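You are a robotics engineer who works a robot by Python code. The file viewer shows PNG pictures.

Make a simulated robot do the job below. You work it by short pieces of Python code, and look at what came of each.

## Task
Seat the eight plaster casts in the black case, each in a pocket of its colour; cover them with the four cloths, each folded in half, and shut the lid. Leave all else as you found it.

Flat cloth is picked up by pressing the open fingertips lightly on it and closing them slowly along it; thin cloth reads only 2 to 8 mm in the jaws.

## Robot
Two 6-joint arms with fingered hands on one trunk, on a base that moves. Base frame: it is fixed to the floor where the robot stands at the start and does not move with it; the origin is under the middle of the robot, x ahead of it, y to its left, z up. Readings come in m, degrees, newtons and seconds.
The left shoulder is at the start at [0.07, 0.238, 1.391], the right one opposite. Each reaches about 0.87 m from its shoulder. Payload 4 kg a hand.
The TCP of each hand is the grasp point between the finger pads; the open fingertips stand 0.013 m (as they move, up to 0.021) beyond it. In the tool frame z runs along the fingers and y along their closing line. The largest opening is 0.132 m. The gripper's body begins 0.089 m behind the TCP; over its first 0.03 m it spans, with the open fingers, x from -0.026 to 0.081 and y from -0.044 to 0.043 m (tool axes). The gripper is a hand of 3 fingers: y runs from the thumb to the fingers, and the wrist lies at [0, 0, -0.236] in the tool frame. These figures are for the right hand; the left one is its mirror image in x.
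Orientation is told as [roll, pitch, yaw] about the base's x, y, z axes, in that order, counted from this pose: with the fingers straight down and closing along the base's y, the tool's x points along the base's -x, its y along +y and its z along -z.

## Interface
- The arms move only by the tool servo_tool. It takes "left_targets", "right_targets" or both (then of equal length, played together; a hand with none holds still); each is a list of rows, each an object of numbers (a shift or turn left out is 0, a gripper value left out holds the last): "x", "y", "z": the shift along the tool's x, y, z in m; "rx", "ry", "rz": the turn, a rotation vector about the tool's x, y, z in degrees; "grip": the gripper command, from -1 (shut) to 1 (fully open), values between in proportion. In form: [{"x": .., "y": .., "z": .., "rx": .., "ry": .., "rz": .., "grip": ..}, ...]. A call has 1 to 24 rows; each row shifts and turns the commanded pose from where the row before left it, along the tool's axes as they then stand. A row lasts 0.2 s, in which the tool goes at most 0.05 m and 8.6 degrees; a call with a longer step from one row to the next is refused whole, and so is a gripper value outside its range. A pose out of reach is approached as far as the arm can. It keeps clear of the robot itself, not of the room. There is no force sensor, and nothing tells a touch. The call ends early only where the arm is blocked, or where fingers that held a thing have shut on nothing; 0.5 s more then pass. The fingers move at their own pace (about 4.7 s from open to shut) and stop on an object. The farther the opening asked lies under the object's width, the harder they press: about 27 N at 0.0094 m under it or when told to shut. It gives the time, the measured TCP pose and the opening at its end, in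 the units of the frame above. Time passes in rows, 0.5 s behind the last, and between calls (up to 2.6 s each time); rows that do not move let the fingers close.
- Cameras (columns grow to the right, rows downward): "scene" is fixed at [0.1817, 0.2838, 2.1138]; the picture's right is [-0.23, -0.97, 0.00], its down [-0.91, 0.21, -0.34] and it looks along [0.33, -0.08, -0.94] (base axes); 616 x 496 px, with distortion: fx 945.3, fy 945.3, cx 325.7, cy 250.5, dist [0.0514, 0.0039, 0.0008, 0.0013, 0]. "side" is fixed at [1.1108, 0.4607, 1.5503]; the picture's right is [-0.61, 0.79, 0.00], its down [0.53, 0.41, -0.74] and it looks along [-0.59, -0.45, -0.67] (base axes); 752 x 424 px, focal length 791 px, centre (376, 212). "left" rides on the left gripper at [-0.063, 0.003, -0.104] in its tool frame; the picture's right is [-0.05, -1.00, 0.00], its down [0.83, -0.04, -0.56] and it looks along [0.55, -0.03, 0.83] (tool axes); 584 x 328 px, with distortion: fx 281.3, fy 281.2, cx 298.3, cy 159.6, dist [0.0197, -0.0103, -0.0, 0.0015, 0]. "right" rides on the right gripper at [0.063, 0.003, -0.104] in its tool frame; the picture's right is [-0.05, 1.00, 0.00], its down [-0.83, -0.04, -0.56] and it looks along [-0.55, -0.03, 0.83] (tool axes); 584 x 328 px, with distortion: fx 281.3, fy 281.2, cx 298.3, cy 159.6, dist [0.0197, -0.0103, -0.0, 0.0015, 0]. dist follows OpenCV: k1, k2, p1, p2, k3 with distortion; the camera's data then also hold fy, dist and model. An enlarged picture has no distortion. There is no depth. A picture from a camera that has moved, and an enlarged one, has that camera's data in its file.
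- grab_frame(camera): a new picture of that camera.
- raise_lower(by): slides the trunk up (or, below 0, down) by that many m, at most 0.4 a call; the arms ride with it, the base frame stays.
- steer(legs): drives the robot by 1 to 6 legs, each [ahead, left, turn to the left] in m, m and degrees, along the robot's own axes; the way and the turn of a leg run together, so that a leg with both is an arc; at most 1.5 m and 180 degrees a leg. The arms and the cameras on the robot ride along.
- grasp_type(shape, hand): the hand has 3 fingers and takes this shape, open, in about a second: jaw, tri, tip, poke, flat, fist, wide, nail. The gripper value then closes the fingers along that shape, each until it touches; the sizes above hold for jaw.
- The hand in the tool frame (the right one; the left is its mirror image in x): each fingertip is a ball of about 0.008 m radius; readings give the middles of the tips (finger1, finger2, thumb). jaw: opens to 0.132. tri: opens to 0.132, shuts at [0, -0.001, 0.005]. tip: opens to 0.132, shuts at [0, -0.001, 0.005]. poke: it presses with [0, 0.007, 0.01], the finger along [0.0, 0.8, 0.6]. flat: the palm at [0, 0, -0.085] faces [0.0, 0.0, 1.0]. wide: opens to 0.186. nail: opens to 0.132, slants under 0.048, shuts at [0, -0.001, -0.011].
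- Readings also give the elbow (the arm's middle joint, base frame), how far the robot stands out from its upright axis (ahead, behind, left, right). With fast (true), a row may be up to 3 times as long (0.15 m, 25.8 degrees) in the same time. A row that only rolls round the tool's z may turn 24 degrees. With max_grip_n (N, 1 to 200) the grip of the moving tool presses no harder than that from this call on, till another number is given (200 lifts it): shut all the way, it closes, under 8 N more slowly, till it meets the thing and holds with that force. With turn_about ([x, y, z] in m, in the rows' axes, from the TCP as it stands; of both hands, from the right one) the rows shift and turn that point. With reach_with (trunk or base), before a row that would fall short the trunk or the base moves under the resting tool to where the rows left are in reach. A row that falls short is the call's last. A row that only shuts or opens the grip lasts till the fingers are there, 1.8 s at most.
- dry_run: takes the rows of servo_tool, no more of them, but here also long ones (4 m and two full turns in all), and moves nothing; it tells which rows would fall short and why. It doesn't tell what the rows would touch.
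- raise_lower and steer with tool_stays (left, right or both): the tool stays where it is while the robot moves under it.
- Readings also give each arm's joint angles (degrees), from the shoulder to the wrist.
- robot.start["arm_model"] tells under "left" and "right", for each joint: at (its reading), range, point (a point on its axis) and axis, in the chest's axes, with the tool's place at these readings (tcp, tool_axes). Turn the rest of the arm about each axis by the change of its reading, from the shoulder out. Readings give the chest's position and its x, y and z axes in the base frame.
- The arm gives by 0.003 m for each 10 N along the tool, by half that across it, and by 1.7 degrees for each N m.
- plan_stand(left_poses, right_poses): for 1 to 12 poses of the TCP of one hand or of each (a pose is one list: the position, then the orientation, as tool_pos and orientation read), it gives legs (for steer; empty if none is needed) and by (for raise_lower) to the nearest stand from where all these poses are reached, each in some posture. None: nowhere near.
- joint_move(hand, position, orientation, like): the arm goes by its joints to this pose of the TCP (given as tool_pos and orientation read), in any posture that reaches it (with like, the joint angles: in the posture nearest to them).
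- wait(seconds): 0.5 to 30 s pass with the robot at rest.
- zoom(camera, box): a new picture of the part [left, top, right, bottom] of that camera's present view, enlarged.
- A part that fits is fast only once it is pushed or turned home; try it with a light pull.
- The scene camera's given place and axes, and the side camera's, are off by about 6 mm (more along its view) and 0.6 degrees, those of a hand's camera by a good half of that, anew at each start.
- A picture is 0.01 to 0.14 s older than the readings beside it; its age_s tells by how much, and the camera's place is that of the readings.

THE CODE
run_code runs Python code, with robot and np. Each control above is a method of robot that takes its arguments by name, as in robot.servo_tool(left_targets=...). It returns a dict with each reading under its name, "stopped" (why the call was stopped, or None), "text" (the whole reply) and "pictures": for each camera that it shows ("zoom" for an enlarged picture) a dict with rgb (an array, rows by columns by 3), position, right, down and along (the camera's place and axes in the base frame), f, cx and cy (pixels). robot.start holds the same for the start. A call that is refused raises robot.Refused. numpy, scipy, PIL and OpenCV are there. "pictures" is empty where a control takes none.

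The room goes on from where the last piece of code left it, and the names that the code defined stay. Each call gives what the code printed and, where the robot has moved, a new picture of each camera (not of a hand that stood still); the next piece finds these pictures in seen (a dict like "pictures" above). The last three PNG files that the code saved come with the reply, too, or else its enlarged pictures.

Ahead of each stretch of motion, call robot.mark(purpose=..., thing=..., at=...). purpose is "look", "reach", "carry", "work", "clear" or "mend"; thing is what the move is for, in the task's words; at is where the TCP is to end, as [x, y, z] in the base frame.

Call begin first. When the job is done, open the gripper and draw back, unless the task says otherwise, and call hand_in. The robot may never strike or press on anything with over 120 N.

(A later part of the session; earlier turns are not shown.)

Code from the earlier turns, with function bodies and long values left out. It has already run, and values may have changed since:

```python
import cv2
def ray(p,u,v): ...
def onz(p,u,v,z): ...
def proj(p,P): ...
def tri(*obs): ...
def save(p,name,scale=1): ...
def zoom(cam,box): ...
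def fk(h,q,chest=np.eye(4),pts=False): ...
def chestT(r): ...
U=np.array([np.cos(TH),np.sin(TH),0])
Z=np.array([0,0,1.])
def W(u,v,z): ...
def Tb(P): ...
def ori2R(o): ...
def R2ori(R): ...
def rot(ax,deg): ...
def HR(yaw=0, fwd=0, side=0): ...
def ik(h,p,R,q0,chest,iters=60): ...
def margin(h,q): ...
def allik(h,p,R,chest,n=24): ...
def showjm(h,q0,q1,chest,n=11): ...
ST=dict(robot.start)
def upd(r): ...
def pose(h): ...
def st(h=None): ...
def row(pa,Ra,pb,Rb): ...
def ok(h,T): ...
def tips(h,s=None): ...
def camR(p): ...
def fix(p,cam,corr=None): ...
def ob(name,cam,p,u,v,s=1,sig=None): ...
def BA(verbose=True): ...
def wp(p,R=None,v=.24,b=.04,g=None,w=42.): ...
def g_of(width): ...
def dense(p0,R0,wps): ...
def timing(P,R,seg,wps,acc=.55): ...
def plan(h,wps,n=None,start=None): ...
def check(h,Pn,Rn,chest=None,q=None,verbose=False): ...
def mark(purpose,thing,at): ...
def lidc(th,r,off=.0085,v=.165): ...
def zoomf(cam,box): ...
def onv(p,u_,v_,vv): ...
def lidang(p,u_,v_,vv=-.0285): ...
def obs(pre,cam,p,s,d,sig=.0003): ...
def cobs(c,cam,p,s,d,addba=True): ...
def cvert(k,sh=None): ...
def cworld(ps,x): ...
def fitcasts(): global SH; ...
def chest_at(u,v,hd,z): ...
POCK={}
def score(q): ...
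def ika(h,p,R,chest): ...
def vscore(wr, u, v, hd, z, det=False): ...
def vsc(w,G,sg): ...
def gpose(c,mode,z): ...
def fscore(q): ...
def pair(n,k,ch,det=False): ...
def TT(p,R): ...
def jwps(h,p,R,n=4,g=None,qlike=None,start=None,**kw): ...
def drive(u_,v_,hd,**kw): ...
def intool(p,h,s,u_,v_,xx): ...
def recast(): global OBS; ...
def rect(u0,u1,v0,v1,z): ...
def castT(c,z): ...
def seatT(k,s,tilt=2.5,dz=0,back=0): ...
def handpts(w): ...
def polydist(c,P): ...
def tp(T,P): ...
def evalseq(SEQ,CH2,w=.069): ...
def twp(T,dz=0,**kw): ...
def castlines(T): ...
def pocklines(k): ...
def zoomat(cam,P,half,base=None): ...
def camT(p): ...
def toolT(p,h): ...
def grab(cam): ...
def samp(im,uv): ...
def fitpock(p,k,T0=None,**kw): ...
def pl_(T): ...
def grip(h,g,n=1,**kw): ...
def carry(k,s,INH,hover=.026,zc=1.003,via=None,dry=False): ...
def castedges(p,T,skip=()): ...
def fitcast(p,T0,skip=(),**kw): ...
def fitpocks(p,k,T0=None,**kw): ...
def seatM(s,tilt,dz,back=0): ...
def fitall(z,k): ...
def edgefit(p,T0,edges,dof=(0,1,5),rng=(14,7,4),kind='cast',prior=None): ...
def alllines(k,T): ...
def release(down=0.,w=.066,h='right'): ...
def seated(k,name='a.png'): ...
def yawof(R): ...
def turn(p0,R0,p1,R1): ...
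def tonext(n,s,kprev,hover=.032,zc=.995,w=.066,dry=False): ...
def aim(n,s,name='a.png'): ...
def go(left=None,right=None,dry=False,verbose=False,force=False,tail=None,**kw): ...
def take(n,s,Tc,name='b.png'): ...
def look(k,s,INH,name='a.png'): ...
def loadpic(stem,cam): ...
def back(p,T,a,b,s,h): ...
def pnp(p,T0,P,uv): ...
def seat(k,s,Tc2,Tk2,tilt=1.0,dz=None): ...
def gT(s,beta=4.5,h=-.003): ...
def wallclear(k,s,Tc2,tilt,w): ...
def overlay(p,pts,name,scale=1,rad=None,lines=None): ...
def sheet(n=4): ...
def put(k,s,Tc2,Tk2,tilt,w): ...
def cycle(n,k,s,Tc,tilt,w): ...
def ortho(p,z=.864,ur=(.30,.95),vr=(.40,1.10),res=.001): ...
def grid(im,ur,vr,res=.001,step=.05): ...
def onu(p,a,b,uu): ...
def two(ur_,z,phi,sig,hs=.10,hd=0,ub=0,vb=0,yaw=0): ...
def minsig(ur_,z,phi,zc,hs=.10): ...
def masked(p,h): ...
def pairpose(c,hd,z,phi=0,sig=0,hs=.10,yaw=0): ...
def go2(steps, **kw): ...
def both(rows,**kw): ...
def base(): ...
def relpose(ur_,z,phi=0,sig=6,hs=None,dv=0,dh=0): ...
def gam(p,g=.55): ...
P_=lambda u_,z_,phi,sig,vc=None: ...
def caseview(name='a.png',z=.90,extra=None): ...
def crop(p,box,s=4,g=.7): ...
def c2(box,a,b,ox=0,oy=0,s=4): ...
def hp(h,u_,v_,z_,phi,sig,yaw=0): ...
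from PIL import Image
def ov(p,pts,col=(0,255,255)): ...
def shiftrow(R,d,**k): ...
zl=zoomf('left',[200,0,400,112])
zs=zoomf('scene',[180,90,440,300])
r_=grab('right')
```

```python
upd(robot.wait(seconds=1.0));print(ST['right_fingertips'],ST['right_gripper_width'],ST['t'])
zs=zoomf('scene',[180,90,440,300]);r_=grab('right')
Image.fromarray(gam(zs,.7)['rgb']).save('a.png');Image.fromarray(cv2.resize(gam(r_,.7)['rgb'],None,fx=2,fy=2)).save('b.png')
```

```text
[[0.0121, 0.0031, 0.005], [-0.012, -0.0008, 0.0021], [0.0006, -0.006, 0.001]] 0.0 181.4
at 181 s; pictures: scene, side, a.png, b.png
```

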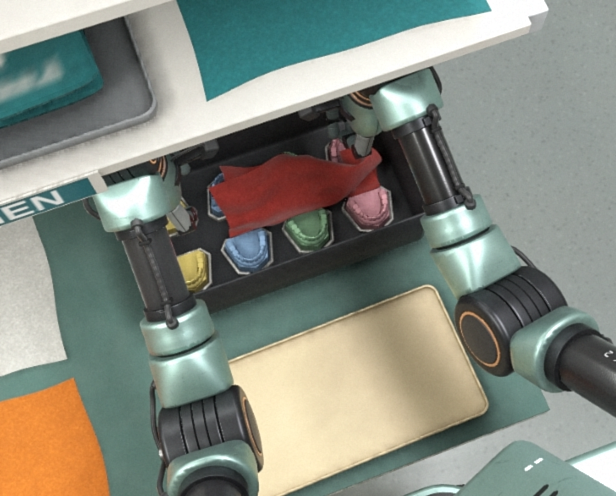

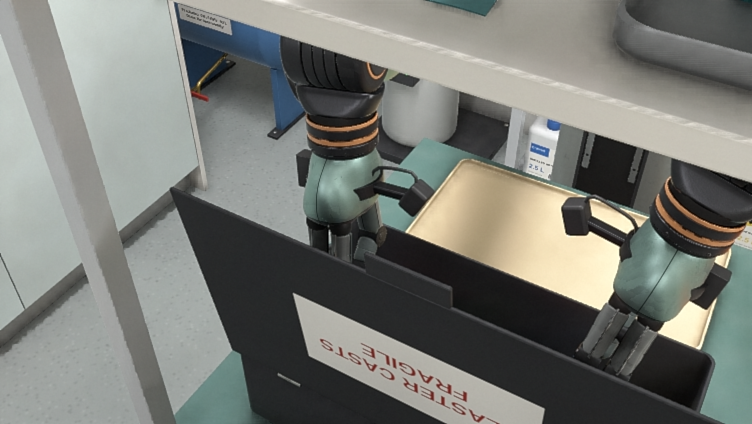

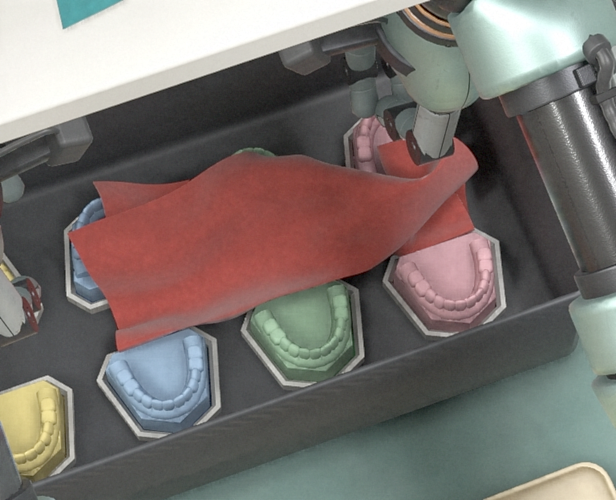

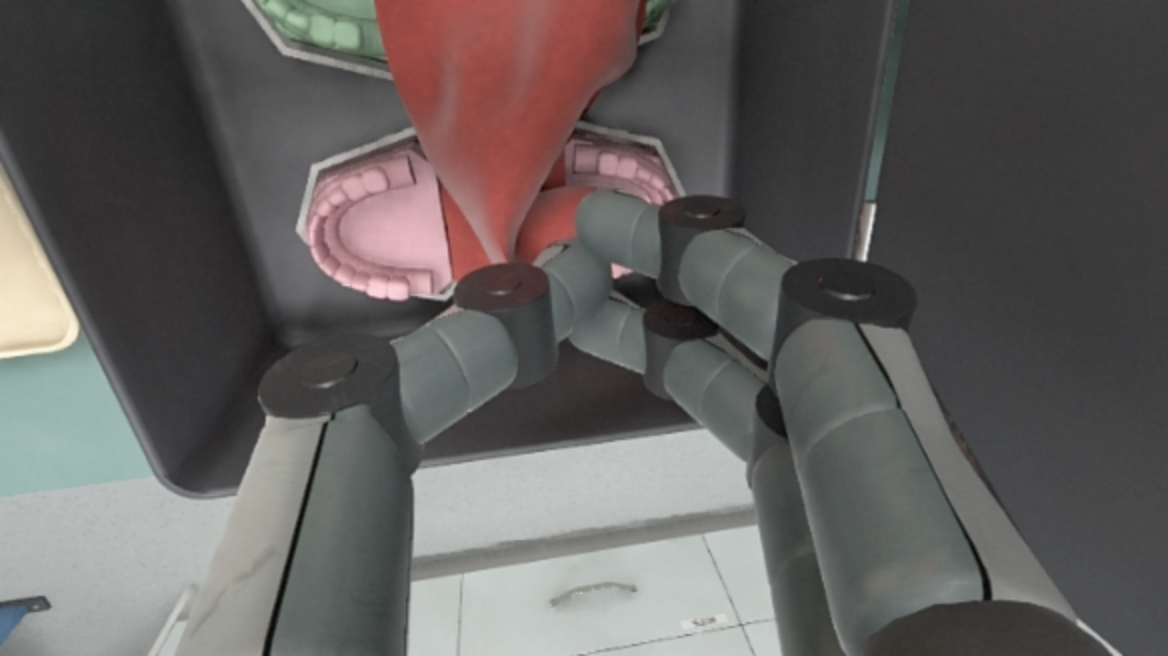

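```python
r=grip('right',g_of(.055),1);st()
zs=zoomf('scene',[305,120,415,220]);zr=zoomf('right',[190,20,400,190])
Image.fromarray(gam(zs,.7)['rgb']).save('a.png');Image.fromarray(cv2.resize(gam(zr,.7)['rgb'],None,fx=2,fy=2)).save('b.png')
```

```text
right w 0.0559 t 183.3 [[0.0125, 0.0364, 0.005], [-0.0114, 0.0356, 0.006], [0.0001, -0.0371, 0.0044]]
left T [0.7296 0.2694 1.0206] ori [10.5, -11.4, -84.9] w 0.0392 q [39.2, -7.1, 0.0, 83.9, 5.7, -112.0, 5.7]
right T [0.7449 0.0451 0.999 ] ori [10.0, 7.7, -81.3] w 0.0559 q [41.7, -16.4, 0.0, 73.6, -6.4, -105.0, 6.6]
t 183.3 base [0.0932, 0.1398, 7.0] chest [0.0964, 0.1418, 1.3299]
at 183 s; pictures: scene, right, side, a.png, b.png
```

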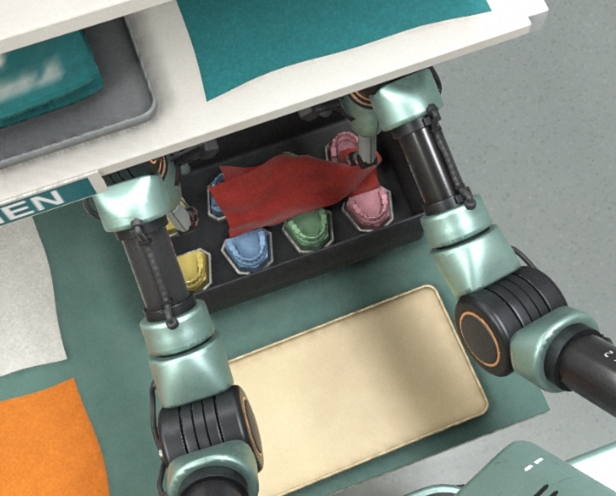

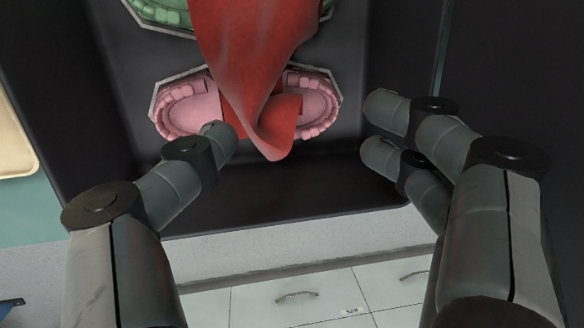

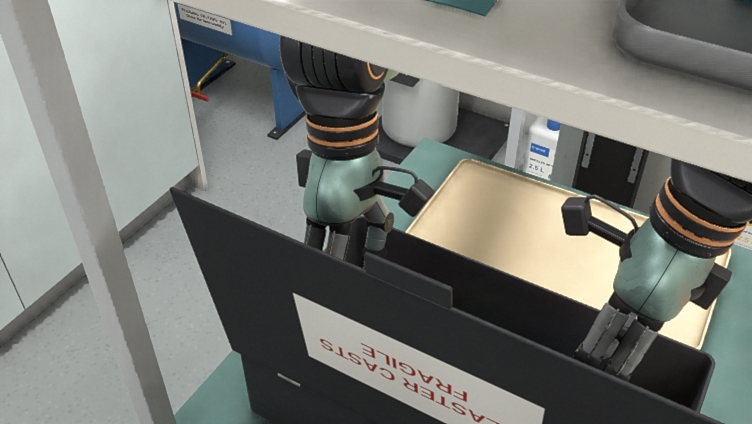

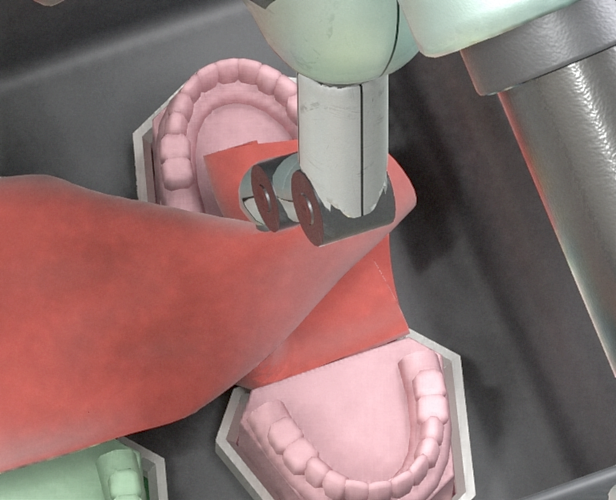

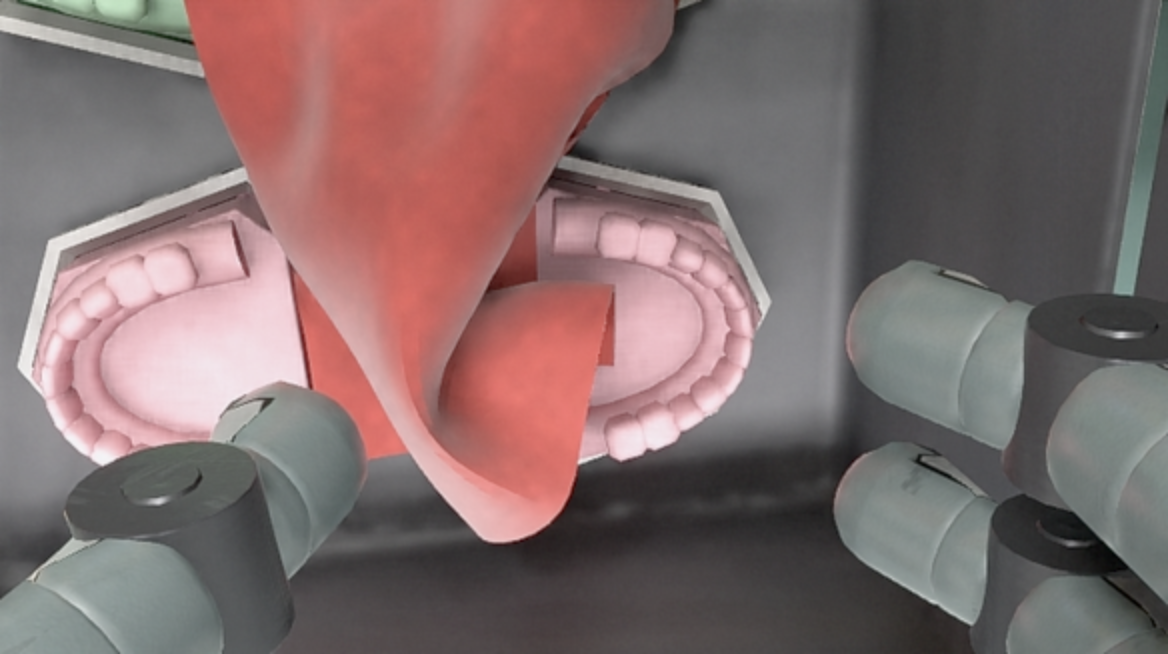

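```python
for n,a,b in[('apex',(415,200),(495,541)),('fold',(204,156),(612,287)),('corner',(256,142),(612,365)),('edge mid',(388,152),(570,500)),('low end',(408,335),(330,462)),('neck',(290,228),(440,410))]:
    o=tri((zs,*a),(zr,b[0]/2,b[1]/2));print(n,Tb(o[0]).round(4),o[1])
print(Tb(zr['position']),Tb(zs['position']))
```

```text
apex [ 0.7327 -0.0085  0.904 ] [0.0022, 0.0022]
fold [0.7591 0.0456 0.918 ] [0.0008, 0.0008]
corner [0.7586 0.0304 0.9169] [0.0007, 0.0007]
edge mid [ 0.7516 -0.0069  0.8954] [0.0001, 0.0001]
low end [0.7003 0.0063 0.8881] [0.0012, 0.0012]
neck [0.7249 0.032  0.9318] [0.0027, 0.0027]
[0.7272 0.0914 1.1143] [0.2147 0.2596 2.1106]
at 183 s; pictures: none, as the robot has not moved
```

```python
for n,a,b in[('pocket back',(133,133),(718,190)),('pocket front heel L',(216,443),(245,168)),('gum end front L',(268,403),(240,250)),('molar back L',(176,172),(620,236))]:
    o=tri((zs,*a),(zr,b[0]/2,b[1]/2));print(n,Tb(o[0]).round(4),o[1])
# front silhouette of the fold in both views, at trial heights
for z_ in(.90,.92,.94):
    print(z_,'right front',[tuple(Tb(onz(zr,x/2,y/2,z_))[:2].round(3)) for x,y in[(205,75),(285,250),(400,435),(485,538)]],'back',[tuple(Tb(onz(zr,x/2,y/2,z_))[:2].round(3)) for x,y in[(610,88),(490,285),(438,410)]])
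    print(z_,'scene front',[tuple(Tb(onz(zs,x,y,z_))[:2].round(3)) for x,y in[(100,440),(240,378),(330,285),(410,208)]],'back',[tuple(Tb(onz(zs,x,y,z_))[:2].round(3)) for x,y in[(45,176),(170,207),(255,222)]])
```

```text
pocket back [0.7878 0.0562 0.8857] [0.0007, 0.0007]
pocket front heel L [0.6926 0.0667 0.8772] [0.0014, 0.0014]
gum end front L [0.6915 0.0529 0.8958] [0.0002, 0.0002]
molar back L [0.7634 0.0522 0.9045] [0.0009, 0.0009]
0.9 right front [(np.float64(0.692), np.float64(0.084)), (np.float64(0.7), np.float64(0.053)), (np.float64(0.717), np.float64(0.014)), (np.float64(0.732), np.float64(-0.012))] back [(np.float64(0.763), np.float64(0.077)), (np.float64(0.738), np.float64(0.043)), (np.float64(0.725), np.float64(0.018))]
0.9 scene front [(np.float64(0.696), np.float64(0.101)), (np.float64(0.7), np.float64(0.058)), (np.float64(0.717), np.float64(0.025)), (np.float64(0.731), np.float64(-0.005))] back [(np.float64(0.777), np.float64(0.087)), (np.float64(0.756), np.float64(0.058)), (np.float64(0.743), np.float64(0.037))]
0.92 right front [(np.float64(0.695), np.float64(0.084)), (np.float64(0.703), np.float64(0.056)), (np.float64(0.718), np.float64(0.021)), (np.float64(0.732), np.float64(-0.002))] back [(np.float64(0.76), np.float64(0.079)), (np.float64(0.737), np.float64(0.048)), (np.float64(0.725), np.float64(0.025))]
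0.92 scene front [(np.float64(0.688), np.float64(0.104)), (np.float64(0.692), np.float64(0.062)), (np.float64(0.709), np.float64(0.028)), (np.float64(0.723), np.float64(-0.001))] back [(np.float64(0.768), np.float64(0.09)), (np.float64(0.747), np.float64(0.061)), (np.float64(0.734), np.float64(0.041))]
0.94 right front [(np.float64(0.698), np.float64(0.085)), (np.float64(0.705), np.float64(0.06)), (np.float64(0.719), np.float64(0.028)), (np.float64(0.731), np.float64(0.008))] back [(np.float64(0.757), np.float64(0.08)), (np.float64(0.736), np.float64(0.052)), (np.float64(0.726), np.float64(0.032))]
0.94 scene front [(np.float64(0.68), np.float64(0.107)), (np.float64(0.684), np.float64(0.065)), (np.float64(0.7), np.float64(0.032)), (np.float64(0.714), np.float64(0.004))] back [(np.float64(0.759), np.float64(0.093)), (np.float64(0.738), np.float64(0.064)), (np.float64(0.725), np.float64(0.044))]
at 183 s; pictures: none, as the robot has not moved
```

```python
mark('mend','red cloth',W(.755,.043,.916))
go(right=[wp(*hp('right',.733,.043,.95,1,6),g=g_of(.063),v=.15),wp(*hp('right',.733,.043,.9158,0,3),v=.07)])
print(Tb(tips('right')).round(4))
zr=zoomf('right',[190,20,430,200]);Image.fromarray(gam(zr,.7)['rgb']).save('a.png')
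```

```text
right 5 rows; ik err 0.0000 margin 7 q2min -16 q4min 51 |q6|min 98 step 7 shelf 0.139 end [ 46. -15.   0.  51.  -8. -98.  10.]
right at [0.7341 0.0433 0.9152] err mm [ 1.1  0.3 -0.6] w 0.0629 t 184.8
[[0.7726 0.0551 0.911 ]
 [0.7739 0.0319 0.9082]
 [0.6938 0.0432 0.9115]]
at 185 s; pictures: scene, right, side, a.png
```

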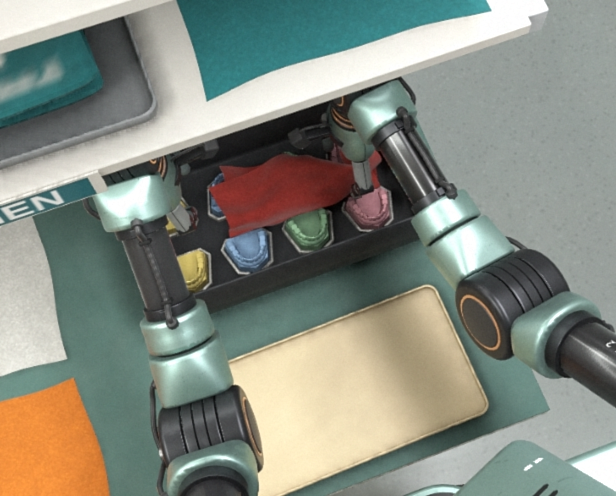

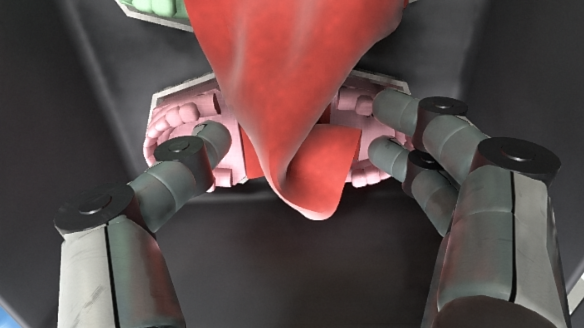

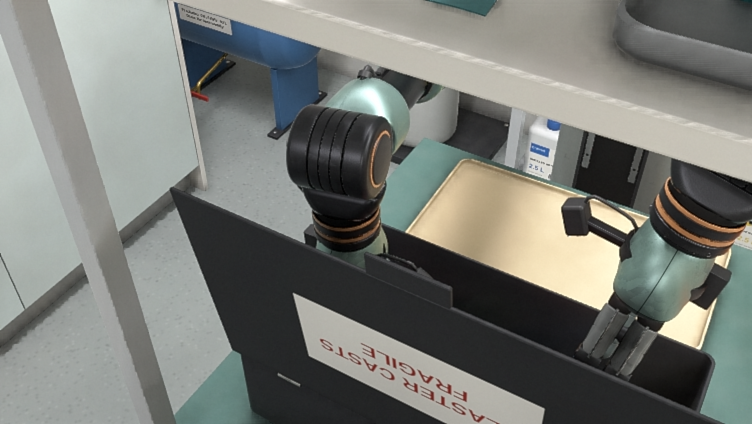

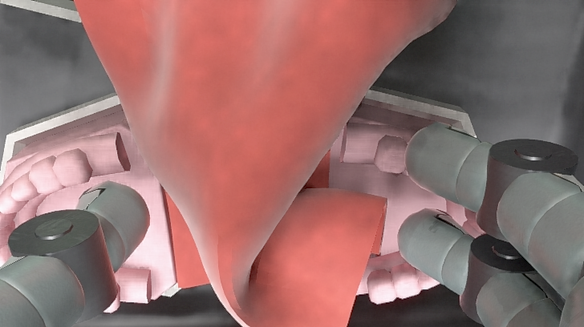

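```python
Rr=pose('right')[1]
rows=[shiftrow(Rr,U*.0018,grip=-1.) for i in range(10)]+[dict(grip=-1.)]
r=upd(robot.servo_tool(right_targets=rows));print(r['stopped'],ST['right_fingertips']);st()
zr=zoomf('right',[190,20,430,200]);Image.fromarray(gam(zr,.7)['rgb']).save('a.png')
```

```text
None [[0.0116, 0.0062, 0.0058], [-0.0124, 0.0066, 0.0063], [0.0004, -0.0097, 0.0051]]
left T [0.7292 0.2695 1.0208] ori [10.6, -11.5, -84.9] w 0.0392 q [39.2, -7.1, 0.0, 84.0, 5.7, -112.0, 5.7]
right T [0.7518 0.0431 0.9164] ori [0.1, 2.9, -82.9] w 0.0 q [50.5, -14.4, 0.0, 43.8, -6.3, -94.4, 10.6]
t 187.4 base [0.0932, 0.1398, 7.0] chest [0.096, 0.1419, 1.33]
at 188 s; pictures: scene, right, side, a.png
```

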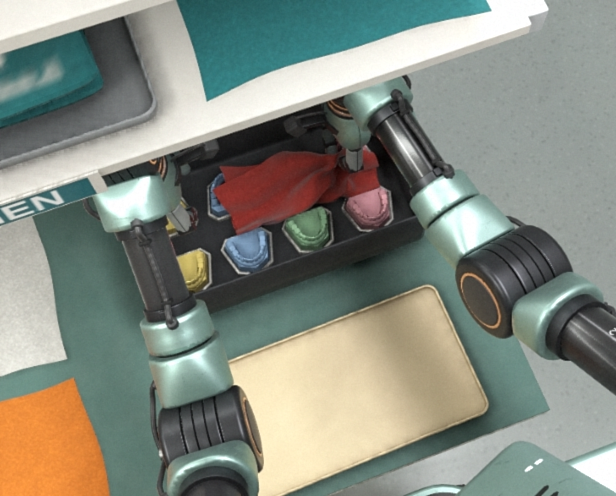

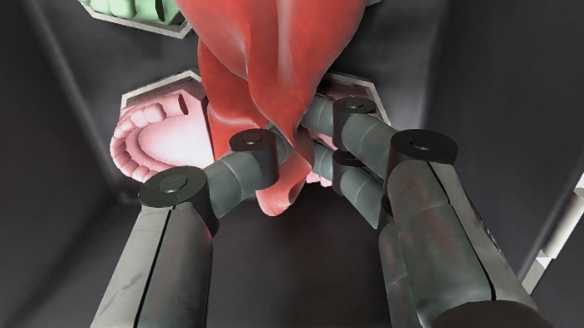

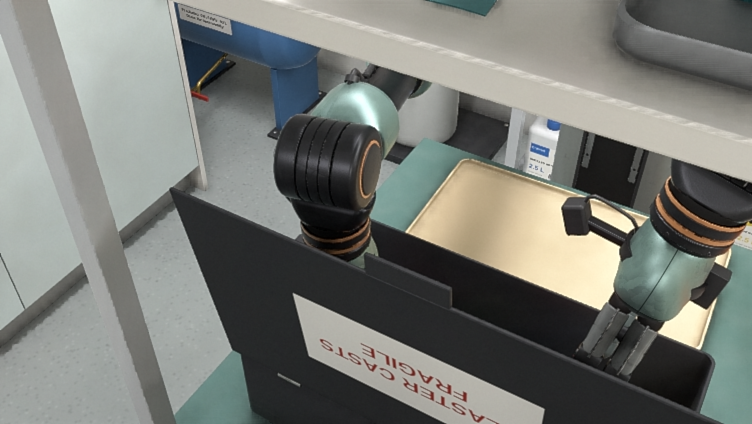

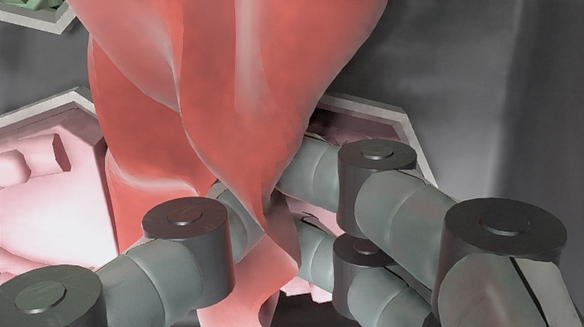

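```python
WR=[wp(*hp('right',.754,.041,.975,6,12),v=.12),wp(*hp('right',.76,.035,1.08,34,27),v=.16),wp(*hp('right',.765,.035,1.18,60,36),v=.16)]
go(right=WR,dry=True,verbose=True)
```

```text
[0.752 0.043 0.932] [ 49. -14.   0.  48.  -4. -96.  10.] 0.0 0.188
[0.753 0.042 0.955] [ 47. -13.   0.  57.  -1. -99.   8.] 0.0 0.167
[0.754 0.041 0.979] [  44.  -12.    0.   66.    2. -101.    7.] 0.0 0.148
[0.756 0.039 1.007] [  41.  -11.    0.   76.    6. -101.    5.] 0.0 0.129
[0.757 0.038 1.034] [  37.  -10.    0.   85.   11. -100.    4.] 0.0 0.115
[0.759 0.036 1.061] [ 35.  -9.   0.  92.  16. -97.   2.] 0.0 0.105
[0.76  0.035 1.09 ] [ 33.  -7.   0.  97.  21. -94.   0.] 0.0 0.096
[0.762 0.035 1.12 ] [ 31.  -5.   0. 102.  25. -90.  -2.] 0.0 0.089
[0.763 0.035 1.149] [ 30.  -4.   0. 105.  30. -85.  -5.] 0.0 0.083
[0.765 0.035 1.171] [ 30.  -2.   0. 107.  34. -81.  -7.] 0.0 0.08
[0.765 0.035 1.18 ] [ 29.  -2.   0. 107.  35. -80.  -8.] 0.0 0.079
right 11 rows; ik err 0.0000 margin 9 q2min -14 q4min 48 |q6|min 80 step 10 shelf 0.079 end [ 29.  -2.   0. 107.  35. -80.  -8.]
every row is in reach
right fingertips at the last pose, as now bent (base frame): [[0.752, 0.143, 1.184], [0.767, 0.125, 1.178], [0.754, 0.133, 1.171]]
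at 188 s; pictures: scene, side
```

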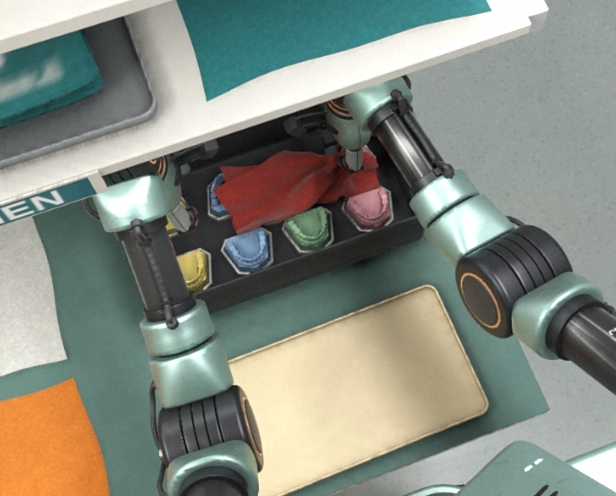

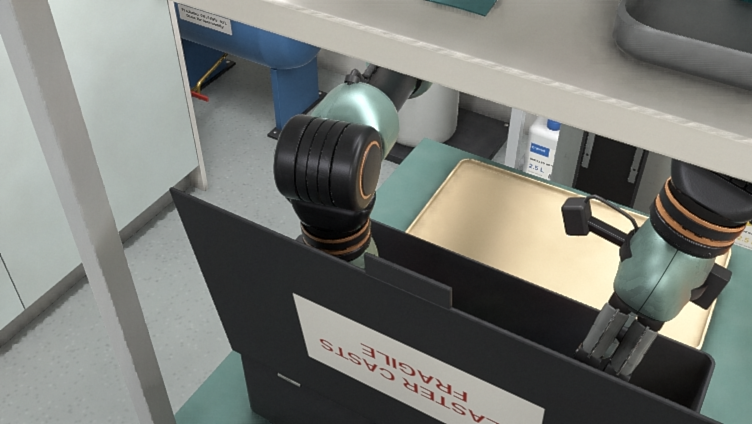

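```python
mark('mend','red cloth',W(.76,.04,1.18))
WR=[wp(*hp('right',.754,.042,.975,6,12),v=.12),wp(*hp('right',.758,.04,1.08,35,26),v=.16),wp(*hp('right',.76,.04,1.18,63,33),v=.16)]
go(right=WR);print(ST['right_fingertips'])
l=grab('left');s=zoomf('side',[120,60,440,300]);zs=zoomf('scene',[230,70,450,270])
Image.fromarray(gam(zs,.7)['rgb']).save('a.png');Image.fromarray(gam(s,.7)['rgb']).save('b.png')
```

```text
right 11 rows; ik err 0.0000 margin 9 q2min -14 q4min 48 |q6|min 78 step 11 shelf 0.086 end [ 27.  -6.   0. 111.  29. -78. -11.]
right at [0.759  0.0387 1.1792] err mm [-1.  -1.3 -0.8] w 0.0 t 190.5
[[0.0121, 0.0035, 0.0045], [-0.0118, 0.005, 0.0056], [0.0001, -0.0055, 0.0049]]
at 191 s; pictures: scene, right, side, a.png, b.png
```

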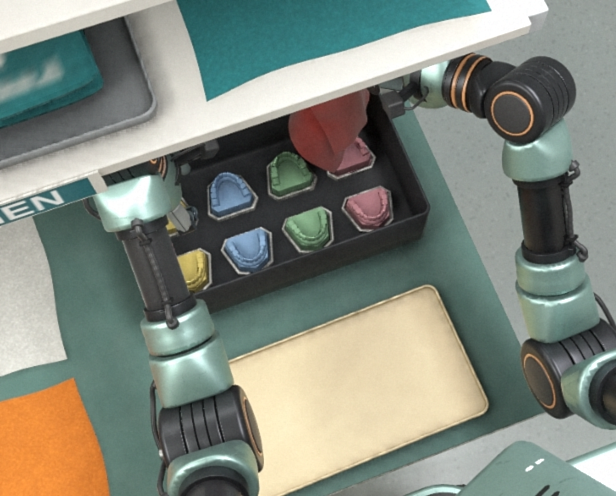

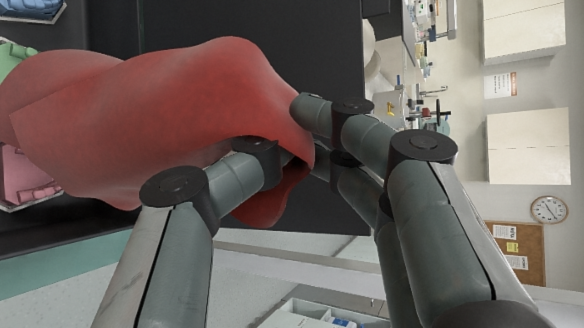

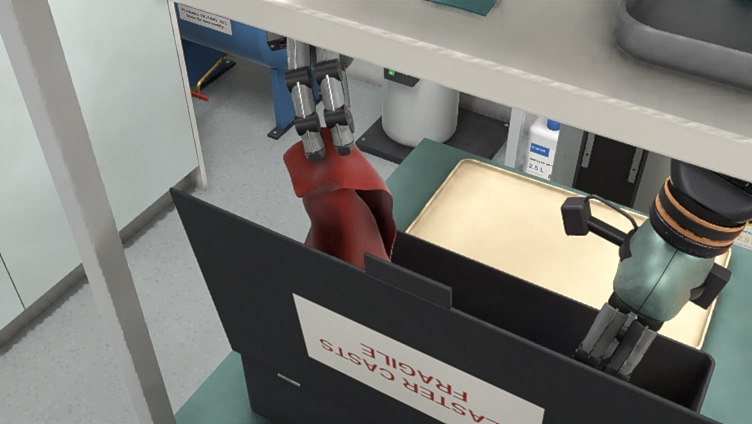

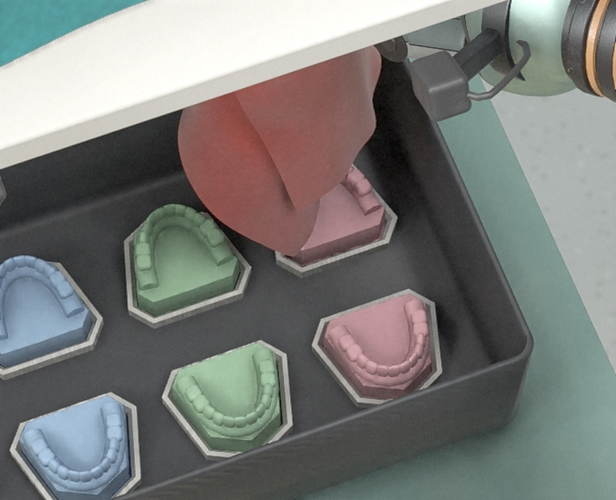

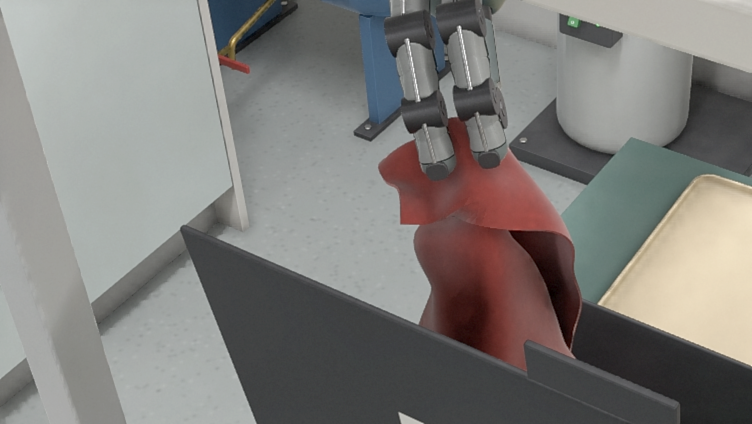

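```python
mark('mend','red cloth',W(.50,.045,1.18))
drive(-.15,.135,0);st();print(ST['right_fingertips'])
s=zoomf('side',[330,0,650,280]);zs=zoomf('scene',[300,190,560,420])
Image.fromarray(gam(zs,.7)['rgb']).save('a.png');Image.fromarray(gam(s,.7)['rgb']).save('b.png')
```

```text
leg [-0.26, 0.0075, 0.2] now [-0.1538  0.1348] -0.2 t 193.9
left T [0.4703 0.2766 1.0206] ori [10.5, -11.4, -85.1] w 0.0392 q [39.3, -7.1, 0.0, 83.8, 5.8, -111.9, 5.7]
right T [0.4994 0.0472 1.1792] ori [67.0, 14.3, -52.9] w 0.0 q [25.9, -5.4, 0.0, 112.0, 29.5, -78.2, -10.3]
t 193.9 base [-0.1695, 0.1145, 7.0] chest [-0.1627, 0.1176, 1.3299]
[[0.0121, 0.0035, 0.0045], [-0.0118, 0.005, 0.0056], [0.0001, -0.0055, 0.0049]]
at 194 s; pictures: scene, right, left, side, a.png, b.png
```

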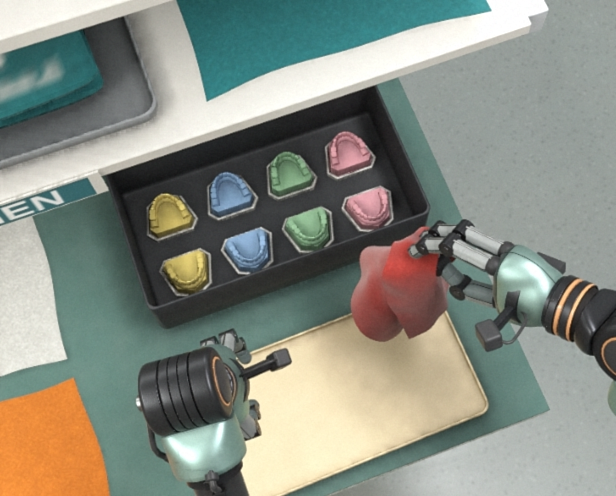

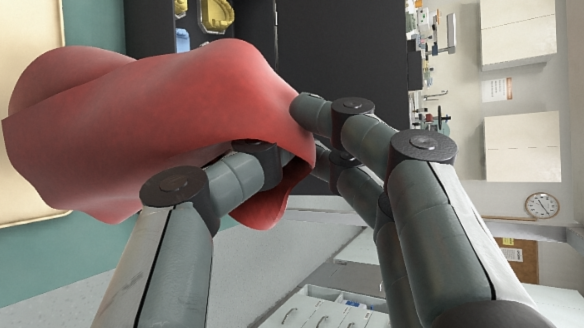

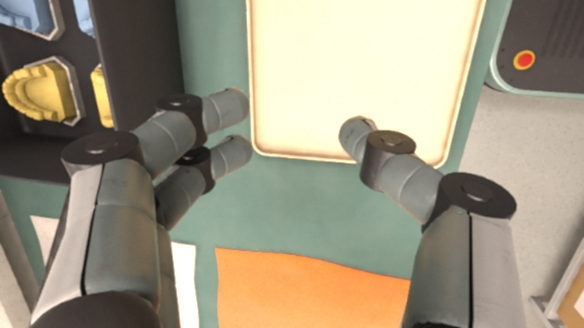

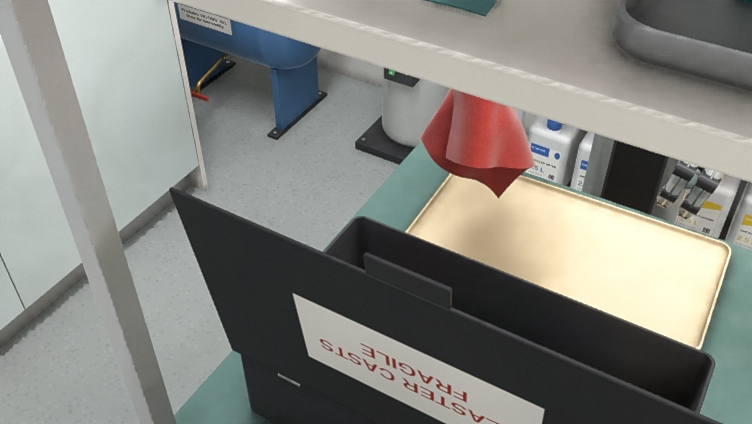

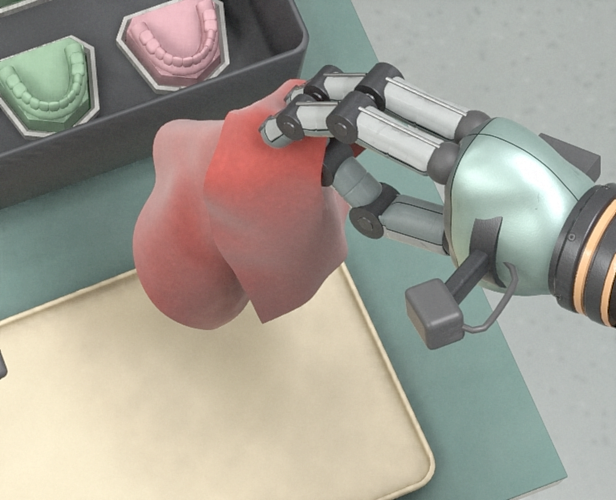

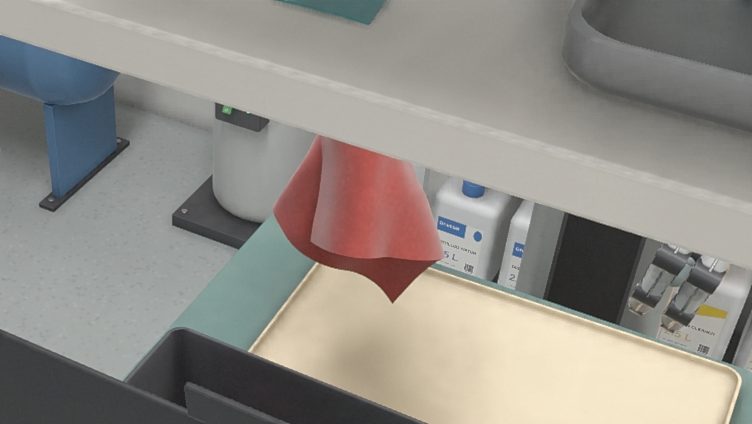

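```python
zs=zoomf('scene',[335,225,465,355]);zr=zoomf('right',[0,20,260,240]);s=zoomf('side',[400,80,560,210])
Image.fromarray(gam(zs,.7)['rgb']).save('a.png');Image.fromarray(gam(s,.7)['rgb']).save('b.png');Image.fromarray(gam(zr,.7)['rgb']).save('c.png')
```

```text
at 198 s; pictures: a.png, b.png, c.png
```

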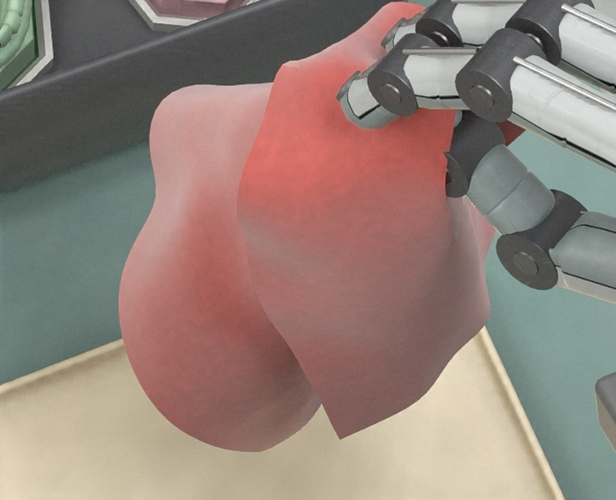

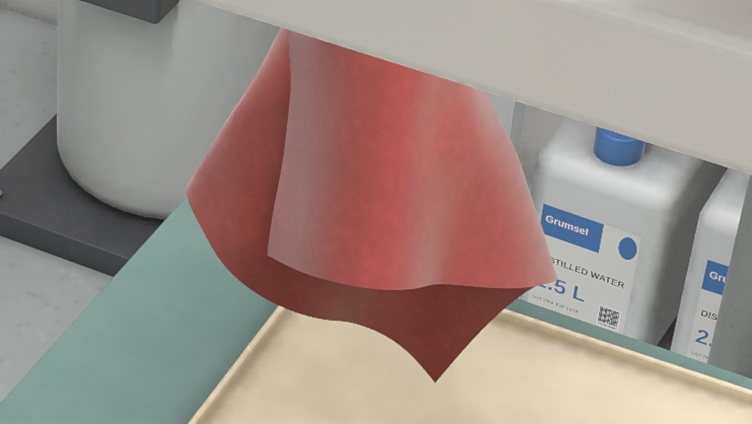

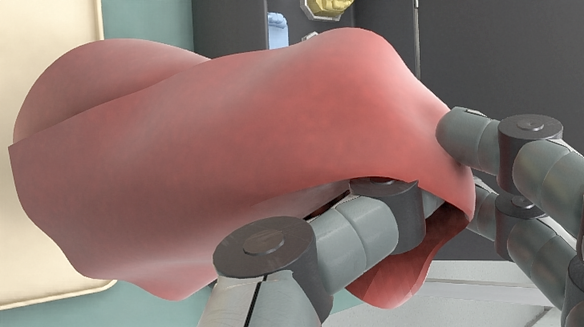

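```python
o=tri((zs,340,439),(zr,8,147));A_=o[0];print('A',Tb(A_).round(4),o[1])
def curve3(p1,pts1,p2,pts2,n=400):
    # match each point of curve 1 to curve 2 by least ray distance
    pts2=np.array(pts2,float);d=np.r_[0,np.cumsum(np.linalg.norm(np.diff(pts2,axis=0),axis=1))];t=np.linspace(0,d[-1],n)
    C=np.c_[np.interp(t,d,pts2[:,0]),np.interp(t,d,pts2[:,1])];out=[]
    for a in pts1:
        b=min((tri((p1,*a),(p2,*c)) for c in C),key=lambda o:o[1][0]);out.append(np.r_[Tb(b[0]),b[1][0]])
    return np.array(out)
print('far edge');print(curve3(zs,[(322,402),(295,355),(262,305),(240,230),(245,165),(275,75)],zr,[(8,147),(40,132),(100,102),(160,77),(210,60),(270,50),(310,38),(350,28)]).round(4))
print('hem');print(curve3(zs,[(380,421),(420,398),(455,355),(488,318)],zr,[(8,147),(15,190),(28,217),(55,245),(80,274),(125,278),(165,298)]).round(4))
print('bulge');print(curve3(s,[(480,330),(520,297),(555,280),(500,287),(430,286),(350,287),(267,255)],zs,[(322,405),(295,435),(260,451),(200,440),(150,400),(120,320),(125,270),(155,205),(150,130),(175,88),(270,84)]).round(4))
print('LL',[Tb(onz(s,435,381,z_)).round(3) for z_ in(.9,.92,.94,.96)])
print('bulge r',curve3(zr,[(13,140),(20,105),(50,65),(100,40),(150,42)],zs,[(322,405),(295,435),(260,451),(200,440),(150,400),(120,320),(125,270),(155,205)]).round(4))
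```

```text
A [0.4598 0.0704 0.9799] [0.0015, 0.0015]
far edge
[[0.4641 0.0784 1.0258 0.    ]
 [0.4721 0.0865 1.0622 0.    ]
 [0.4834 0.0939 1.0875 0.    ]
 [0.4961 0.0977 1.1259 0.    ]
 [0.5049 0.0958 1.1414 0.0055]
 [0.5155 0.0881 1.1449 0.0187]]
hem
[[0.469  0.0503 0.949  0.    ]
 [0.4673 0.0386 0.9681 0.    ]
 [0.4754 0.0234 0.9732 0.    ]
 [0.4809 0.0106 0.9823 0.    ]]
bulge
[[0.4742 0.0967 0.9586 0.    ]
 [0.4755 0.1096 0.98   0.    ]
 [0.4888 0.1246 1.003  0.    ]
 [0.4708 0.1006 0.9774 0.    ]
 [0.5473 0.1016 1.0322 0.    ]
 [0.5705 0.0837 1.0409 0.    ]
 [0.5638 0.054  1.0362 0.0021]]
LL [array([0.443, 0.072, 0.9  ]), array([0.465, 0.08 , 0.92 ]), array([0.487, 0.087, 0.94 ]), array([0.509, 0.095, 0.96 ])]
bulge r [[0.4829 0.0841 0.9016 0.0013]
 [0.4693 0.093  0.9626 0.0013]
 [0.4537 0.0933 1.0422 0.    ]
 [0.4871 0.1223 0.9978 0.    ]
 [0.5045 0.1248 1.0066 0.0001]]
at 198 s; pictures: none, as the robot has not moved
```

```python
def RS(sig,yaw,phi=0): return rot(Z,yaw)@hp('left',0,0,0,phi,sig)[1]
for sg_,yw in[(75,40),(60,40)]:
    Rq=RS(sg_,yw);print(sg_,yw,'z',Tb(Rq[:,2]).round(2),'y',Tb(Rq[:,1]).round(2),'x',Tb(Rq[:,0]).round(2))
    go(left=[wp(W(.452,.135,1.008),Rq,g=g_of(.03)),wp(W(.452,.048,1.004),Rq,v=.08)],dry=True)
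```

```text
75 40 z [ 0.62 -0.74 -0.26] y [ 0.77  0.64 -0.  ] x [-0.17  0.2  -0.97]
left 15 rows; ik err 0.0000 margin -2 q2min -25 q4min 84 |q6|min 55 step 8 shelf 0.206 end [  8. -25.   0.  90.  40. -55.  22.]
left hand would fall short: row 9, 10, 11, 12, 13, 14, 15 (row 9: the arm would meet the robot's body; short by 0.009 m and 3.0 degrees; the last pose is in reach with the trunk moved by -0.6 m; with reach_with the robot looks for a place from which the rows are in reach)
left fingertips at the last pose, as now bent (base frame): [[0.467, 0.12, 1.015], [0.463, 0.124, 0.991], [0.425, 0.08, 1.003]]
60 40 z [ 0.56 -0.66 -0.5 ] y [ 0.77  0.64 -0.  ] x [-0.32  0.38 -0.87]
left 14 rows; ik err 0.0000 margin -7 q2min -30 q4min 83 |q6|min 67 step 7 shelf 0.206 end [ 12. -30.   0.  93.  17. -67.  35.]
left hand would fall short: row 7, 8, 9, 10, 11, 12, 13, 14 (row 7: the arm would meet the robot's body; short by 0.019 m and 7.0 degrees; the last pose is in reach with the trunk moved by -0.55 m; with reach_with the robot looks for a place from which the rows are in reach)
left fingertips at the last pose, as now bent (base frame): [[0.469, 0.118, 1.012], [0.46, 0.126, 0.991], [0.425, 0.081, 1.002]]
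at 201 s; pictures: scene, side
```

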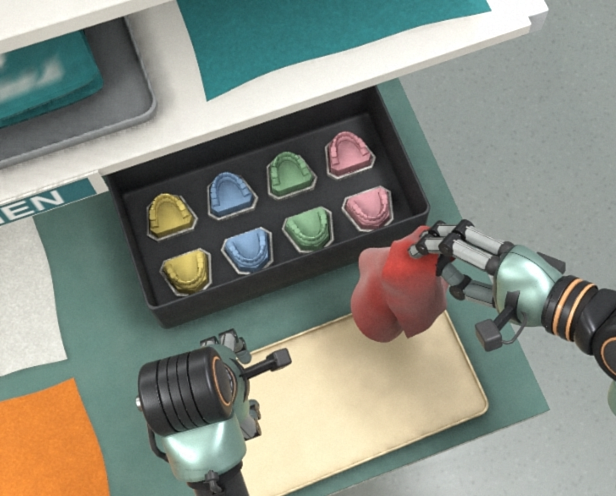

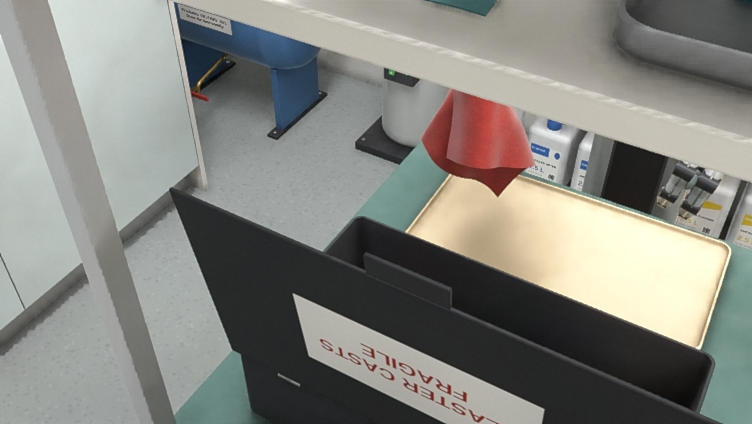

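```python
pr,Rr=pose('right');pl,Rl=pose('left')
def feas(h,p,R):
    p0,R0=pose(h);tx=robot.dry_run(**{h+'_targets':[row(p0,R0,p,R)]})['text']
    q,e=ik(h,p,R,np.array(ST[h+'_joint angles'],float),chestT(ST),200)
    return ('fall short' not in tx),q.round(0)
for d in[(.03,.045,.09),(.035,.06,.12),(.035,.06,.18)]:
    D=W(*d)-W(0,0,0)
    print(d,'right',feas('right',pr+D,Rr))
    for sg_,yw in[(85,30),(85,22),(85,15)]:
        print('   ',sg_,yw,feas('left',W(.452,.048,1.004)+D,RS(sg_,yw)))
```

```text
(0.03, 0.045, 0.09) right (True, array([ 42., -15.,   0., 104.,  20., -85.,  -7.]))
    85 30 (False, array([ 20., -12.,   0.,  88.,  63., -63.,  23.]))
    85 22 (True, array([ 25.,  -8.,   0.,  81.,  70., -69.,  19.]))
    85 15 (True, array([ 30.,  -6.,   0.,  73.,  75., -74.,  15.]))
(0.035, 0.06, 0.12) right (True, array([ 46., -17.,   0., 101.,  17., -87.,  -6.]))
    85 30 (True, array([ 22., -10.,   0.,  91.,  63., -65.,  28.]))
    85 22 (True, array([ 27.,  -7.,   0.,  83.,  70., -70.,  24.]))
    85 15 (True, array([ 32.,  -5.,   0.,  75.,  76., -76.,  20.]))
(0.035, 0.06, 0.18) right (True, array([ 55., -16.,   0.,  98.,  17., -91.,  -2.]))
    85 30 (True, array([ 26., -11.,   0.,  96.,  58., -69.,  37.]))
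    85 22 (True, array([ 31.,  -7.,   0.,  89.,  67., -73.,  33.]))
    85 15 (True, array([ 36.,  -5.,   0.,  81.,  74., -78.,  29.]))
at 205 s; pictures: scene, side
```

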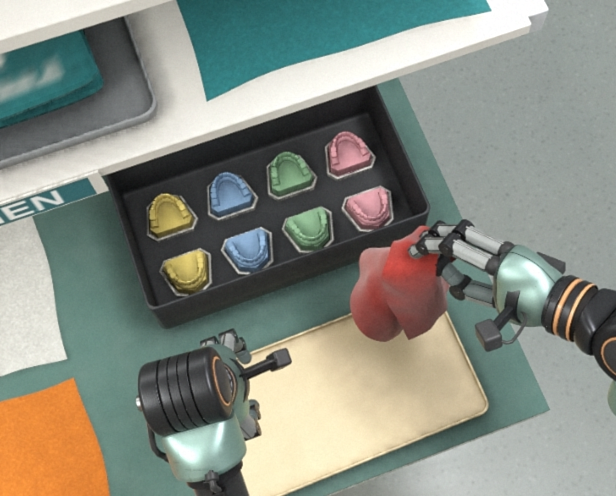

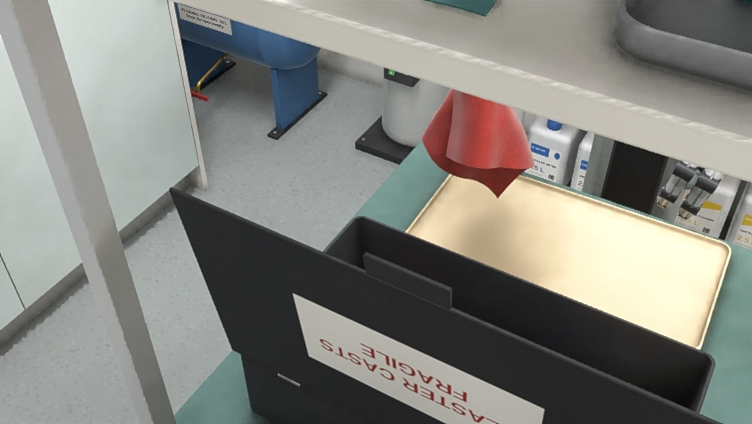

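```python
D=W(.03,.056,.115)-W(0,0,0);Rq=RS(85,28)
mark('mend','red cloth',W(.482,.185,1.119))
go(right=[wp(pr+D,Rr,v=.1)],left=[wp(W(.452,.135,1.004)+D,Rq,g=g_of(.03))])
upd(robot.wait(seconds=.5))
zs=zoomf('scene',[250,160,430,330]);l=grab('left');zr=zoomf('right',[0,20,260,240])
Image.fromarray(gam(zs,.7)['rgb']).save('a.png');Image.fromarray(cv2.resize(gam(l,.7)['rgb'],None,fx=2,fy=2)).save('b.png');Image.fromarray(gam(zr,.7)['rgb']).save('c.png')
print(Tb(tips('left')).round(4),ST['right_fingertips'])
```

```text
left 11 rows; ik err 0.0000 margin 4 q2min -6 q4min 83 |q6|min 66 step 10 shelf 0.202 end [ 22.   5.   0.  90.  78. -66.  27.]
right 11 rows; ik err 0.0000 margin 6 q2min -17 q4min 103 |q6|min 79 step 2 shelf 0.248 end [ 45. -17.   0. 103.  17. -87.  -6.]
left at [0.4824 0.1916 1.1188] err mm [ 0.4  0.6 -0.2] w 0.03 t 207.9
right at [0.5294 0.1037 1.2946] err mm [0.  0.5 0.4] w 0.0 t 207.9
[[0.5058 0.1972 1.1303]
 [0.5052 0.1985 1.1072]
 [0.4633 0.1761 1.1187]] [[0.0117, 0.0026, 0.005], [-0.0121, 0.0033, 0.0063], [0.0001, -0.0055, 0.0049]]
at 209 s; pictures: scene, right, left, side, a.png, b.png, c.png
```

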